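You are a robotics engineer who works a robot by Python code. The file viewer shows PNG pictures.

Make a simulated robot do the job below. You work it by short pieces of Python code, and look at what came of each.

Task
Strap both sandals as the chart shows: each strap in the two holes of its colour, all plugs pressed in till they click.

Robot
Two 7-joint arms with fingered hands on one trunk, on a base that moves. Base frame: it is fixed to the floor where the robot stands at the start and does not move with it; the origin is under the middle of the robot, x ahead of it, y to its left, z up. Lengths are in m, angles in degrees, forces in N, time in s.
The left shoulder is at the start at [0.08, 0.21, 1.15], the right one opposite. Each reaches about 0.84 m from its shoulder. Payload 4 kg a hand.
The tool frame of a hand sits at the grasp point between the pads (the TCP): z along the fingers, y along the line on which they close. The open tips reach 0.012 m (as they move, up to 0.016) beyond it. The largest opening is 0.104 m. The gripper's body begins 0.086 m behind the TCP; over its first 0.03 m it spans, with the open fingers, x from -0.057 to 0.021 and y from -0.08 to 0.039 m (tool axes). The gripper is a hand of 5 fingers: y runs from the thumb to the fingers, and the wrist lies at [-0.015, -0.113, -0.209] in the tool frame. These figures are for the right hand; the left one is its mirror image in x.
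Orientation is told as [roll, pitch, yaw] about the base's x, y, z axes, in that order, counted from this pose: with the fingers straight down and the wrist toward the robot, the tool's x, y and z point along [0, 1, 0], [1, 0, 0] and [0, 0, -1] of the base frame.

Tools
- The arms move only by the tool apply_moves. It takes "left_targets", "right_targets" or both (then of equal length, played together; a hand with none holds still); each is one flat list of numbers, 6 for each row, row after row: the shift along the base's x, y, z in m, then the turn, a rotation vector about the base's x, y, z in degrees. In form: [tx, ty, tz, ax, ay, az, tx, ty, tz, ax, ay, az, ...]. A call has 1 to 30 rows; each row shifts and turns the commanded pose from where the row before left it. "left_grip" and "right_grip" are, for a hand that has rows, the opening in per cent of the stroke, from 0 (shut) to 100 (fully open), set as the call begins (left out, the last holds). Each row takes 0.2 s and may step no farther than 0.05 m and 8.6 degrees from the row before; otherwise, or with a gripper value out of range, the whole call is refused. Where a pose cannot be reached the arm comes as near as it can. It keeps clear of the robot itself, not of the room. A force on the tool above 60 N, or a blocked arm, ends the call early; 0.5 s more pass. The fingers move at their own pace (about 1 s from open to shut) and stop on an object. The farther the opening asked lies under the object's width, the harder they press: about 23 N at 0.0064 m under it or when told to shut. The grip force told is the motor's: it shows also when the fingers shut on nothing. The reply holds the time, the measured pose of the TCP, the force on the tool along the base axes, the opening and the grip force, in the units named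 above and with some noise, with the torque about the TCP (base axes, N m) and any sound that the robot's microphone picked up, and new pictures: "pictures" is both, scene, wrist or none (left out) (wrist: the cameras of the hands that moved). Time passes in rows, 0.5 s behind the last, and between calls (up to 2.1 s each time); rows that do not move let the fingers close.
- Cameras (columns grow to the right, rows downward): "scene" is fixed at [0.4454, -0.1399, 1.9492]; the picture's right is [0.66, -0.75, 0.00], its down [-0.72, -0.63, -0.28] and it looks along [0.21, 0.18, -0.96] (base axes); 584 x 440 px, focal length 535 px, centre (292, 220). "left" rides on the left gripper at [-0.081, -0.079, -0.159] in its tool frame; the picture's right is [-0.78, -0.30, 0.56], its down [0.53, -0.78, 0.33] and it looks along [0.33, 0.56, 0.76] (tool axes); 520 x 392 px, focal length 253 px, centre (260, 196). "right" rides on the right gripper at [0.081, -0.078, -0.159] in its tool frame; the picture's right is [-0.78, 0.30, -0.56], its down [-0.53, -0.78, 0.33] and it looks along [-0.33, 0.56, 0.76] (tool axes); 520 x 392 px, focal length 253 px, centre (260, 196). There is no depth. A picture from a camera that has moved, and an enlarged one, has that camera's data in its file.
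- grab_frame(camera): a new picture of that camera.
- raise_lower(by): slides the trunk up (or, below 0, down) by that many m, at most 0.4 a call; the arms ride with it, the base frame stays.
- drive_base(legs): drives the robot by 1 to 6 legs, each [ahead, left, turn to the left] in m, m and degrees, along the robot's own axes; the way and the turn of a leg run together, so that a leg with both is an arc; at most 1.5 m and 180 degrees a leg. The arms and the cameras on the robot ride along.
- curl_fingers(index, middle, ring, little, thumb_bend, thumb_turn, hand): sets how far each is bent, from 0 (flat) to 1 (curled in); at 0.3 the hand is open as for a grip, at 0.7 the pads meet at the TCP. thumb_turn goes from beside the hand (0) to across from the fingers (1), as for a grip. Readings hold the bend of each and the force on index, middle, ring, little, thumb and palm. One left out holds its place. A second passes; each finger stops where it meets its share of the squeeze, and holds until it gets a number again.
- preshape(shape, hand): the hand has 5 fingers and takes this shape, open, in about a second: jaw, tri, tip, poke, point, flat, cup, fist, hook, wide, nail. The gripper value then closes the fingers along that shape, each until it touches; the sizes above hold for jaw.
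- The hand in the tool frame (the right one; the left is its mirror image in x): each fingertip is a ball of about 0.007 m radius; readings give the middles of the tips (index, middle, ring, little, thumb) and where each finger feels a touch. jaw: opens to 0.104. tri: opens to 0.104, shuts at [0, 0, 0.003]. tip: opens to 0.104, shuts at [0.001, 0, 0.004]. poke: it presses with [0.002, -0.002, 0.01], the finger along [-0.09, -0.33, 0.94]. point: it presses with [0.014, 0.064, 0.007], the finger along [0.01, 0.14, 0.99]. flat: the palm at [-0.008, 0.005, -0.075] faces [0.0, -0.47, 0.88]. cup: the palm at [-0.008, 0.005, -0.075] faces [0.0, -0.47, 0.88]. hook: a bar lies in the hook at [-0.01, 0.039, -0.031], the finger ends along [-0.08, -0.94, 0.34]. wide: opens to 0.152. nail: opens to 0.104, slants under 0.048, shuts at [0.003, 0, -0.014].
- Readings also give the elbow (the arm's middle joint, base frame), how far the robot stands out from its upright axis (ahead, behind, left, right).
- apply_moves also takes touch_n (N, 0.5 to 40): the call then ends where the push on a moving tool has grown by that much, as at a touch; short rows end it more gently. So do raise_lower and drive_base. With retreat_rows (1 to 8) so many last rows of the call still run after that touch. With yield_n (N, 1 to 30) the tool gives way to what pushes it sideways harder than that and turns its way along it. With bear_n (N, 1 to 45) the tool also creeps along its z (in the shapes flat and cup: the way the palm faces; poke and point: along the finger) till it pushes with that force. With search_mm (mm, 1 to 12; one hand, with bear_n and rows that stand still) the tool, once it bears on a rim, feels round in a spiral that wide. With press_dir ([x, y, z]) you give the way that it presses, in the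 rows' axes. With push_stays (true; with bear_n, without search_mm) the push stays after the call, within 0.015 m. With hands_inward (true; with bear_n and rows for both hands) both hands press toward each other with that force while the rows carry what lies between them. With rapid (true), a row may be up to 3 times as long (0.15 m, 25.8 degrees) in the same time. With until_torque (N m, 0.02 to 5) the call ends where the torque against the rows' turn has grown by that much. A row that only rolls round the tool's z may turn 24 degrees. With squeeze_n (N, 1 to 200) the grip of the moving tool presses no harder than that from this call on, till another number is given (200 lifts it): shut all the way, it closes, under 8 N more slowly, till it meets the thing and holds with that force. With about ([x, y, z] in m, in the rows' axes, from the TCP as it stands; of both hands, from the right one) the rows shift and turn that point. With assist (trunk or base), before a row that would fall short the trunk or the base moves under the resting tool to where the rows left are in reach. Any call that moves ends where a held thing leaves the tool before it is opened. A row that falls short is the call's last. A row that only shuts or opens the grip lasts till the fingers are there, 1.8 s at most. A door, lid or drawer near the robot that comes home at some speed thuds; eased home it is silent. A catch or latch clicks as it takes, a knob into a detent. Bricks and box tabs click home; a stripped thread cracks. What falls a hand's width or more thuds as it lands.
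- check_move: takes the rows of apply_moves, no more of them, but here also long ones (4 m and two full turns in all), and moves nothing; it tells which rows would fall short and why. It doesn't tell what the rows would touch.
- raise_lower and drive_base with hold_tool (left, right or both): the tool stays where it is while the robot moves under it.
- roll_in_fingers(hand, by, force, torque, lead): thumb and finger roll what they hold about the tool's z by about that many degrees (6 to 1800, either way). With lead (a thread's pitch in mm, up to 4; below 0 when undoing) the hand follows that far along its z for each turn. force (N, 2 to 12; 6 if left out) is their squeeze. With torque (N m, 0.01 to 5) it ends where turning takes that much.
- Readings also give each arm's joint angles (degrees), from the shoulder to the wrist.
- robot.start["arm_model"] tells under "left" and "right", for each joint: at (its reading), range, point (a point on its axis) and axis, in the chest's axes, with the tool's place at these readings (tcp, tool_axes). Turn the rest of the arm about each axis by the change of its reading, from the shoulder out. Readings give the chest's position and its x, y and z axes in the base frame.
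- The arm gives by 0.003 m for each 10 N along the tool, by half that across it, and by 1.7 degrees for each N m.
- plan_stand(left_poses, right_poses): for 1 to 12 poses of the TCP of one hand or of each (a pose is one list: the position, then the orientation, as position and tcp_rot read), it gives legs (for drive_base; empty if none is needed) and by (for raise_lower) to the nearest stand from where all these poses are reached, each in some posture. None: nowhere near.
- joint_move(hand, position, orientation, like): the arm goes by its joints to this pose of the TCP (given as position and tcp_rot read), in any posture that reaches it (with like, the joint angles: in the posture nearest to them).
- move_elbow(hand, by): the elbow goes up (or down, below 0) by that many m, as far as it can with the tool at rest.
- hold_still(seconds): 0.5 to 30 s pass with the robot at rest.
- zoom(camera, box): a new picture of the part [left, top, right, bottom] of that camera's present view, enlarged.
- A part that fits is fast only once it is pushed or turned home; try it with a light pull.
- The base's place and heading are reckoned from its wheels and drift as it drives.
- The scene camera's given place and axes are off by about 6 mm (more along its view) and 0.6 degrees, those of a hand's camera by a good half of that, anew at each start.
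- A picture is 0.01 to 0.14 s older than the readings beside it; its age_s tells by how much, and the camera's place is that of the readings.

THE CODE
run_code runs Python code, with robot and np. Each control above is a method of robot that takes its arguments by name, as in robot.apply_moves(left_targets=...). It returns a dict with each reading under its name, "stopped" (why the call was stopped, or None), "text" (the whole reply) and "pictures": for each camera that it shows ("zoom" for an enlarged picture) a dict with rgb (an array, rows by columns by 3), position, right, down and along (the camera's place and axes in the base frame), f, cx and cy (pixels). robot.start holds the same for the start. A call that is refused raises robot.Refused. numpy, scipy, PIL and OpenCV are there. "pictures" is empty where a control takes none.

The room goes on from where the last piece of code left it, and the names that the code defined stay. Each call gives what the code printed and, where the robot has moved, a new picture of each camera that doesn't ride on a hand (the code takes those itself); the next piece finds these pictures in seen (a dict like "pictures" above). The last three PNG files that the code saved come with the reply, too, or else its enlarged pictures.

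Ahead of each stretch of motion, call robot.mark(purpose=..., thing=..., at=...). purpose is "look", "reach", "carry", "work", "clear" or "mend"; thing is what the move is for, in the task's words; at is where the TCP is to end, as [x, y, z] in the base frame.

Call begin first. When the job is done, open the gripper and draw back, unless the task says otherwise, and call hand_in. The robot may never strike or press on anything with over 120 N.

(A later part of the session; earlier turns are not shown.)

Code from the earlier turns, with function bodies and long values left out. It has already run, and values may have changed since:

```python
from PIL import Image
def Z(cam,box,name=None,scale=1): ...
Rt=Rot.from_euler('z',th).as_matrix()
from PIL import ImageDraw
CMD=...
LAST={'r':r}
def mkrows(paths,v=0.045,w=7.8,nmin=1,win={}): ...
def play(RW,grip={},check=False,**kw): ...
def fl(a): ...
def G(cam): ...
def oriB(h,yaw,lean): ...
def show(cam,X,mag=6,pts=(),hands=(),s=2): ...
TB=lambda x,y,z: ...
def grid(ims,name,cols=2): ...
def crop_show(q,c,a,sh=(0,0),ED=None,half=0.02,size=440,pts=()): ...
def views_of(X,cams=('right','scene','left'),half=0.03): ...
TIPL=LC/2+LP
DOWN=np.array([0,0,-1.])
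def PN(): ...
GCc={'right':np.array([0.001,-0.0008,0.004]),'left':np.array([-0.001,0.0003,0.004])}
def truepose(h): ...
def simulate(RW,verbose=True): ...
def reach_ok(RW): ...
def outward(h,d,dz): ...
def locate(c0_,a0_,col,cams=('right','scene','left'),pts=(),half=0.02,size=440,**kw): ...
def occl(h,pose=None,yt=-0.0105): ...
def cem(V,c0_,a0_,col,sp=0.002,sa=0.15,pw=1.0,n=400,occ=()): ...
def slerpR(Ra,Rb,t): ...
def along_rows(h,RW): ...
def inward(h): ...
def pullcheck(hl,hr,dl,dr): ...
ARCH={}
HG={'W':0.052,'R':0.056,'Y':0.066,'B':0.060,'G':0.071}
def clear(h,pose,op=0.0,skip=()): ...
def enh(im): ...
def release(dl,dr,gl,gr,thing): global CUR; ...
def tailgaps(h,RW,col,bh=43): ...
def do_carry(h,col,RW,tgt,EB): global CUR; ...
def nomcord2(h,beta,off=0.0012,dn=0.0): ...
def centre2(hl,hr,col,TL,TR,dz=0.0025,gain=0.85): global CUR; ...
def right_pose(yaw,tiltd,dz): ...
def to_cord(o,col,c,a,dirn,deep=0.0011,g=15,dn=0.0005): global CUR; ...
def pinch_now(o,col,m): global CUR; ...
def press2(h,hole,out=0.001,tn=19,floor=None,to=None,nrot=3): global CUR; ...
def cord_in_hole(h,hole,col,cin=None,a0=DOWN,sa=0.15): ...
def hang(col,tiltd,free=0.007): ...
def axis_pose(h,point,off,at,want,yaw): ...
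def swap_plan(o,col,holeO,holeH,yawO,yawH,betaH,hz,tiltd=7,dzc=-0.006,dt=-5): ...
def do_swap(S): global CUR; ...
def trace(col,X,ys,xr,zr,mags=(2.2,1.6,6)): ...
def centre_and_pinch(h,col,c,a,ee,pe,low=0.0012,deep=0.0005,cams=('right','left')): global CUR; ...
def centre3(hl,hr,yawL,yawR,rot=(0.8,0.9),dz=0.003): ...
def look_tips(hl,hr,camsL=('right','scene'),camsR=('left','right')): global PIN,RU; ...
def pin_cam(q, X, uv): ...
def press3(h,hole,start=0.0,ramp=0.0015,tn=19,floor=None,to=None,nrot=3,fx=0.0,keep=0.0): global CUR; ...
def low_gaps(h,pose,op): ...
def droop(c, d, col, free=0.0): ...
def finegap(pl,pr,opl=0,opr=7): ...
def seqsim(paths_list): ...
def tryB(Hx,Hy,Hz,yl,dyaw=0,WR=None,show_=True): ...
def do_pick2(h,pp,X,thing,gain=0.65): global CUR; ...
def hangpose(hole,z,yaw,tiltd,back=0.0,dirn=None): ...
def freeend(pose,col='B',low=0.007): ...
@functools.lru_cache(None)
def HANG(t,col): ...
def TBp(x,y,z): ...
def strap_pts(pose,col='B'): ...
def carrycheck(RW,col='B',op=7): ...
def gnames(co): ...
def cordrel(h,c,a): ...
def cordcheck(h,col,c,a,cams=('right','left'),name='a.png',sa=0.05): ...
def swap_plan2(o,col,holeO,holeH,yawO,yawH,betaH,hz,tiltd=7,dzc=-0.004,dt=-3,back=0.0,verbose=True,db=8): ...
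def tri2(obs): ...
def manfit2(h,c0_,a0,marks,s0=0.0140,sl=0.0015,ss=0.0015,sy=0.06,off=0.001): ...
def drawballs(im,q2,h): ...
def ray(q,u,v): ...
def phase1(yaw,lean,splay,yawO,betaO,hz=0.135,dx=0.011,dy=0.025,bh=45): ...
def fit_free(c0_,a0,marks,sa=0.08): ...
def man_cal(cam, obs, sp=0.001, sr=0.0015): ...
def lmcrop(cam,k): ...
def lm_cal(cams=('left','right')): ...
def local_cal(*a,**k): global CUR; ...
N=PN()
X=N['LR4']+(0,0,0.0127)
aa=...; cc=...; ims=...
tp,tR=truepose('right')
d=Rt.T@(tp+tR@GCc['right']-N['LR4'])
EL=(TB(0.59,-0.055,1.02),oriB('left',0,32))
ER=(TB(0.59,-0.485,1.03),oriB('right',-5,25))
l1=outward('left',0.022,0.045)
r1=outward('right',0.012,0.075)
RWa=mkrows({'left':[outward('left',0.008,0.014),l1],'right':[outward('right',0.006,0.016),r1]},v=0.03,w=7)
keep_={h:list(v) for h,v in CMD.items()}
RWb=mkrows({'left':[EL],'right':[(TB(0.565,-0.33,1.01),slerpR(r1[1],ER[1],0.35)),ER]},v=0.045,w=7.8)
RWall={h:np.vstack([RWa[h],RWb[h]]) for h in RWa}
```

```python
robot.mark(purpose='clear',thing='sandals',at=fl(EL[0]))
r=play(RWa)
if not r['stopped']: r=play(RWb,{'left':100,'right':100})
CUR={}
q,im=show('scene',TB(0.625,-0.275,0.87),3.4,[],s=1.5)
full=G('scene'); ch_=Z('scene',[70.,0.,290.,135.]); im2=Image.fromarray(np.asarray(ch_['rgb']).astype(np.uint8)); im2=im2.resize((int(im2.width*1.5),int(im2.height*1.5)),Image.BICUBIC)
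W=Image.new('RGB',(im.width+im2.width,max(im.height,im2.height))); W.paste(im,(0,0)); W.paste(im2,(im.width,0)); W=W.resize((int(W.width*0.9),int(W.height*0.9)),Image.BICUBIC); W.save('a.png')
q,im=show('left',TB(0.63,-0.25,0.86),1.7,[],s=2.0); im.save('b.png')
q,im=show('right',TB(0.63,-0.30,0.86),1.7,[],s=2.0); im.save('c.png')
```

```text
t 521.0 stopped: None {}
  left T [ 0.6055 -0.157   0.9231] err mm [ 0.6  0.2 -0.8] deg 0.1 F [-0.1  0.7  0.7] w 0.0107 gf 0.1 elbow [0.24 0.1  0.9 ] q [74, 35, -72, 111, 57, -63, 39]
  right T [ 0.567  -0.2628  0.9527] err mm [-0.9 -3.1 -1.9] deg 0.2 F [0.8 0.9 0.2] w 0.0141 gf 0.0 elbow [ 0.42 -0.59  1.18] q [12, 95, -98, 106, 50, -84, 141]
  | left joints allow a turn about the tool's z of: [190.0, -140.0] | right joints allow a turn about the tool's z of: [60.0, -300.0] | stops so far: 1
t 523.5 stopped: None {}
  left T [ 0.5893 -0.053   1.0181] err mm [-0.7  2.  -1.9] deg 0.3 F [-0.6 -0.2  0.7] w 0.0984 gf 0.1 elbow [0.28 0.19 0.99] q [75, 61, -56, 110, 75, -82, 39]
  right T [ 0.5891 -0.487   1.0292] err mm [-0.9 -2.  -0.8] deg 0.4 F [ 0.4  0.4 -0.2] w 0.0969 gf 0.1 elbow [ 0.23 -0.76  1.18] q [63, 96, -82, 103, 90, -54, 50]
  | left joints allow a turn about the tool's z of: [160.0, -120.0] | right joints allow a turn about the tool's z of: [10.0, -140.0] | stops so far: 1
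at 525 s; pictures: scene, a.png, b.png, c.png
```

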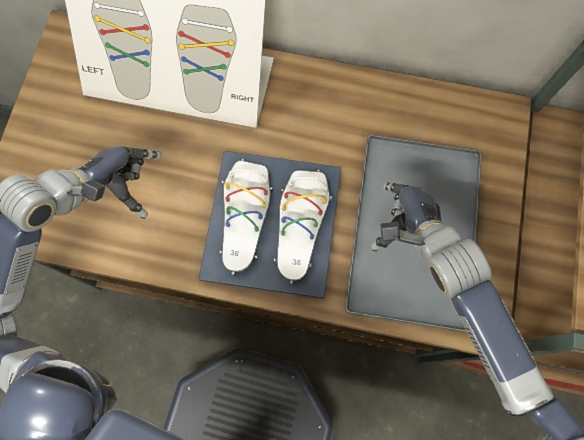

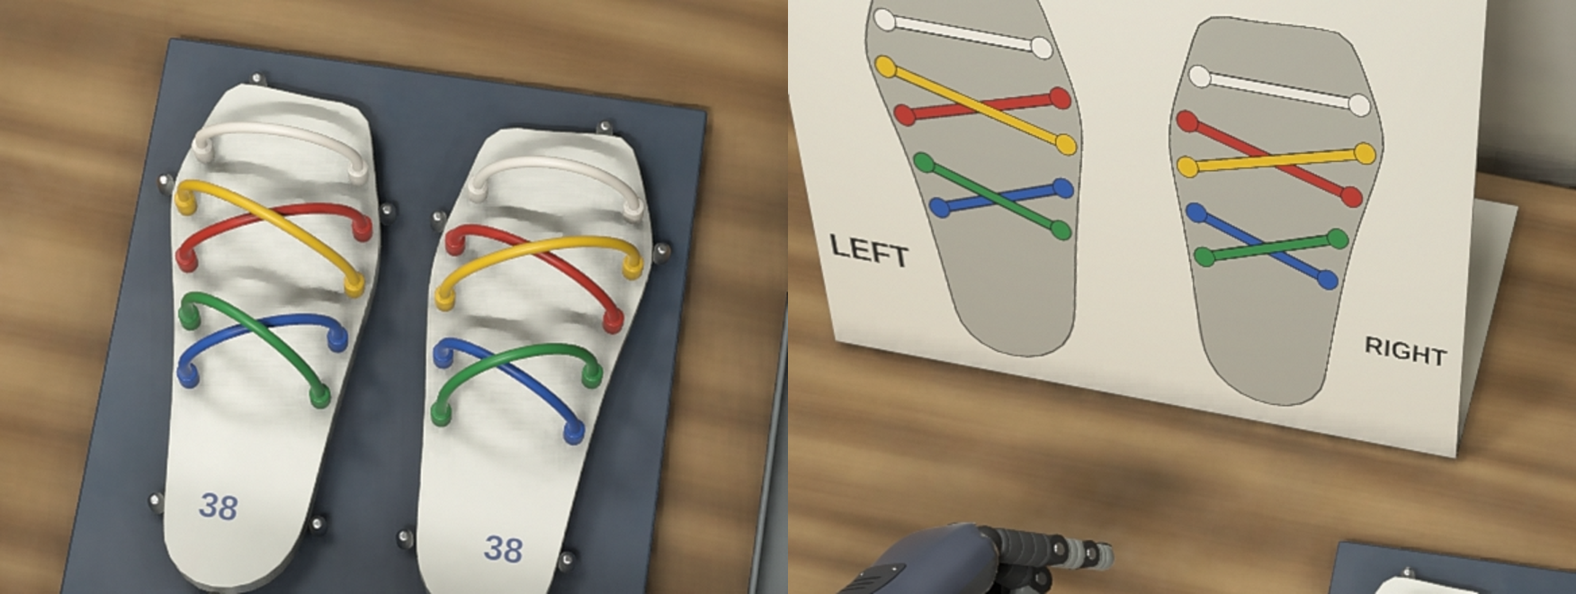

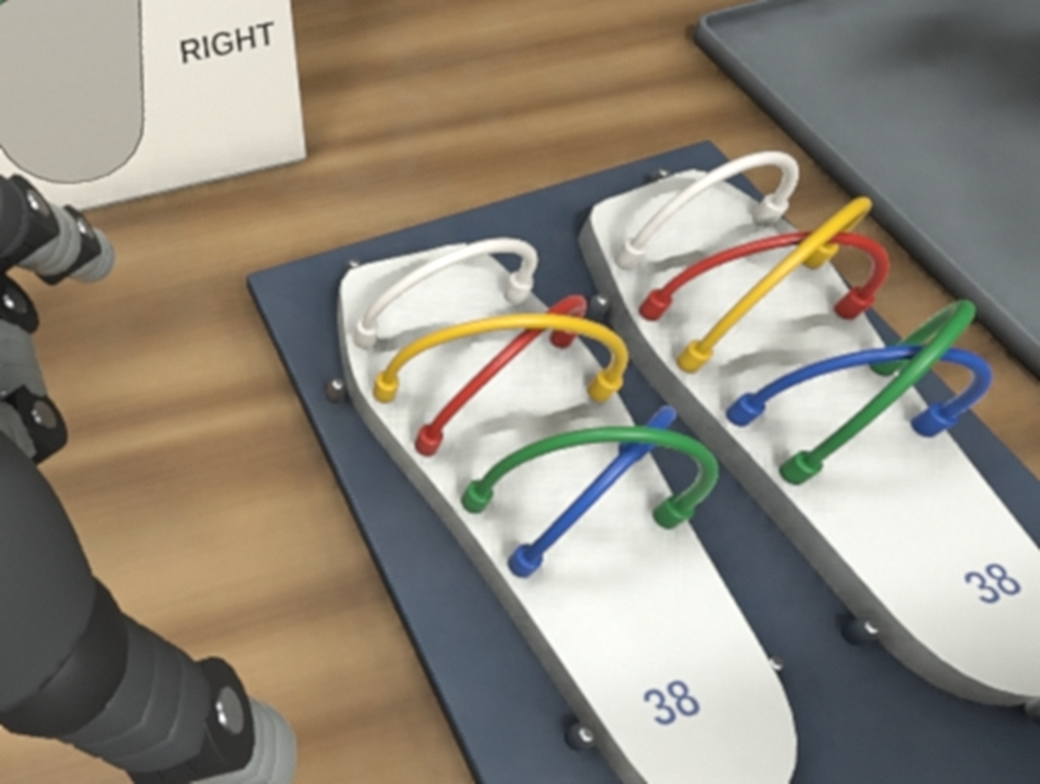

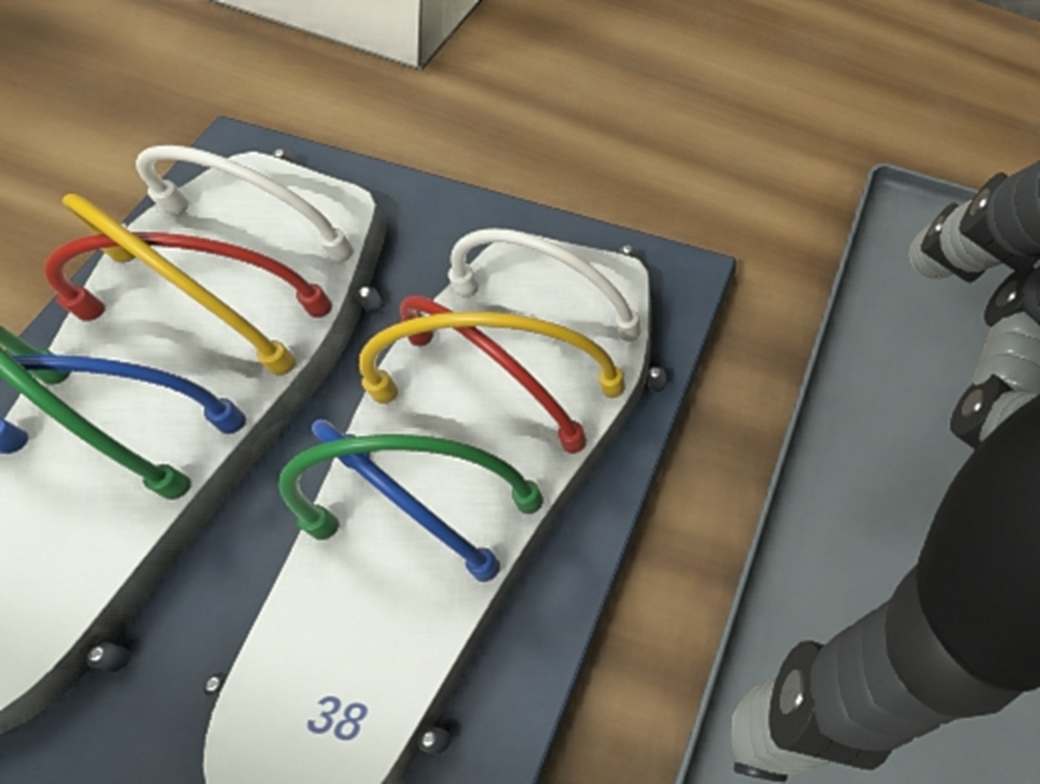

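```python
N=PN(); COL={'LL0':'W','LR0':'W','LL1':'Y','LR2':'Y','LL2':'R','LR1':'R','LL3':'G','LR4':'G','LL4':'B','LR3':'B','RL0':'W','RR0':'W','RL1':'R','RR2':'R','RL2':'Y','RR1':'Y','RL3':'B','RR4':'B','RL4':'G','RR3':'G'}
CUR={}; ims={'L':[],'R':[]}; FIT={}
for k in sorted(COL):
    X=N[k]+(0,0,0.0062); V=views_of(X,half=0.018)
    if COL[k]!='W':
        c,a,s=cem(V,X,DOWN,COL[k],sp=0.003,sa=0.06); FIT[k]=c; print(k,COL[k],(Rt.T@(c-X)*1000).round(1),'tilt %.0f'%np.degrees(np.arccos(-a[2])),round(s))
    cam='left' if k[1]=='L' else 'right'
    Vc=[q for q in V if q['cam']==cam] or V
    im=enh(crop_show(Vc[0],FIT.get(k,X),None,half=0.016,size=300)); ImageDraw.Draw(im).text((4,4),k,fill=(255,0,0)); ims[k[0]].append(im)
grid(ims['L'],'a.png',5); grid(ims['R'],'b.png',5)
q,im=show('right',TB(0.55,-0.25,0.845),3.5,[],s=2.0); im.save('c.png')
```

```text
LL1 Y [-0.5  0.7  1.1] tilt 3 -16
LL2 R [-0.7  0.8  1.6] tilt 1 -1
LL3 G [-0.6  0.9  1.4] tilt 2 -12
LL4 B [-0.8  1.4  1.8] tilt 5 1
LR1 R [-1.1  0.4  1.2] tilt 3 -16
LR2 Y [-1.3  0.5  0.9] tilt 3 19
LR3 B [-1.   0.4  1.5] tilt 5 -25
LR4 G [-1.3  0.9  1.2] tilt 3 13
RL1 R [0.1 1.1 1. ] tilt 4 -27
RL2 Y [0.2 1.1 0.8] tilt 1 11
RL3 B [0.3 0.7 0.7] tilt 2 -20
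RL4 G [0.3 0.6 1.1] tilt 2 3
RR1 Y [0.9 1.4 0.6] tilt 4 -4
RR2 R [1.  1.3 1.2] tilt 3 -8
RR3 G [0.7 0.7 1.3] tilt 2 -17
RR4 B [0.9 0.4 0.8] tilt 4 -9
at 555 s; pictures: a.png, b.png, c.png
```

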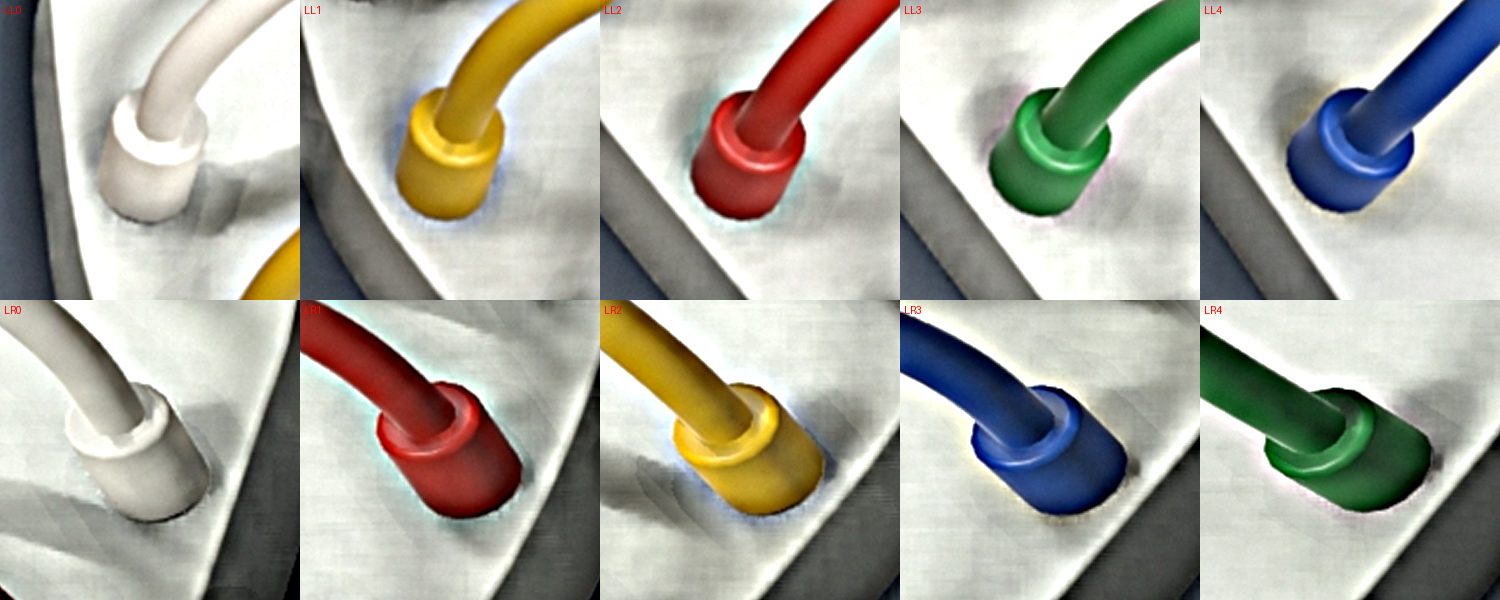

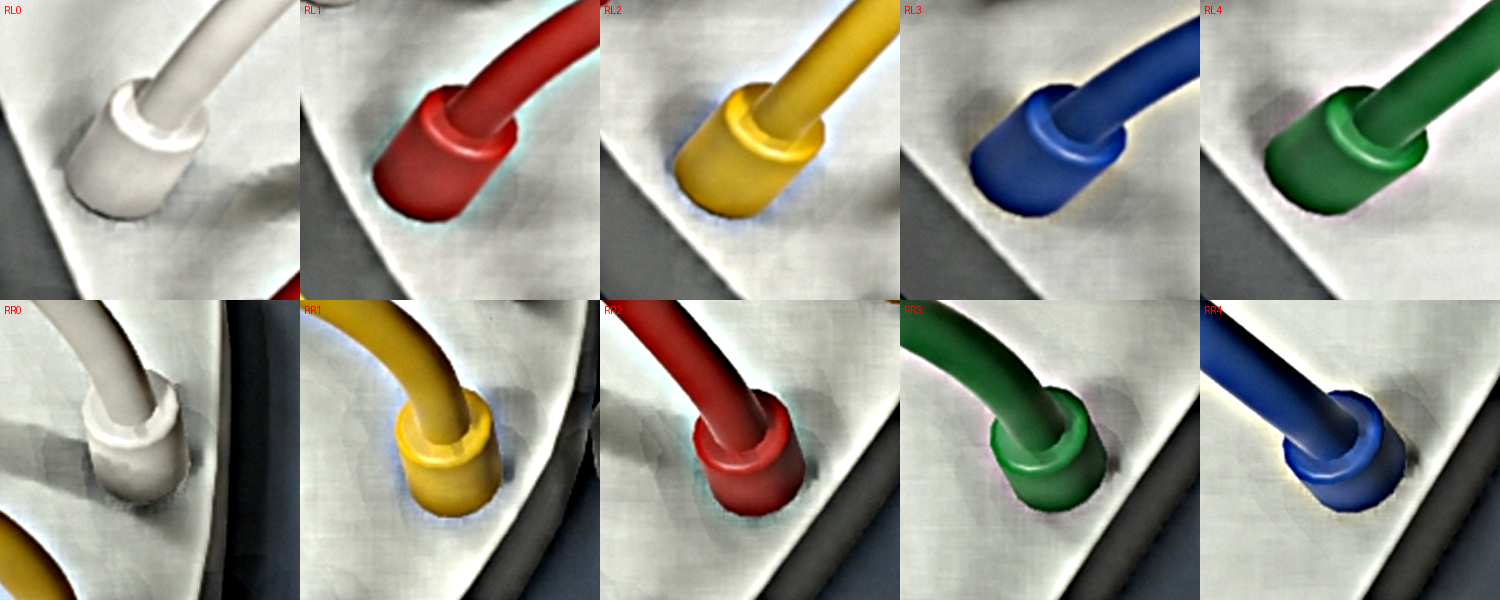

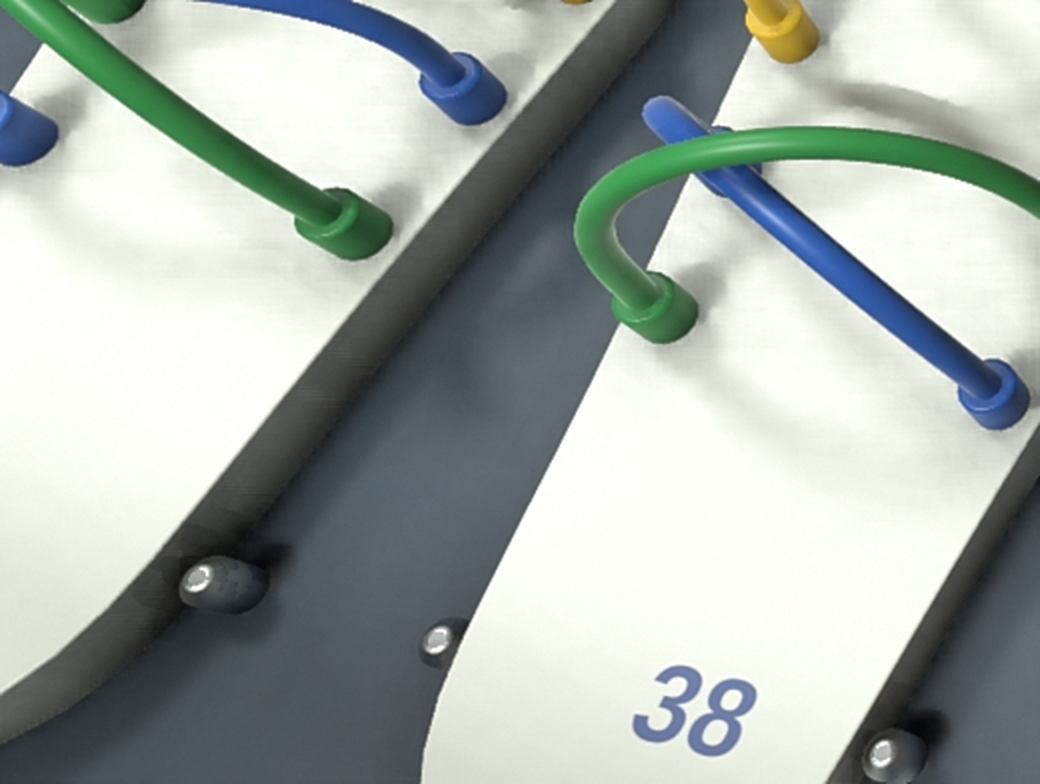

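Request:
hand_in()

```text
Handed in.
```

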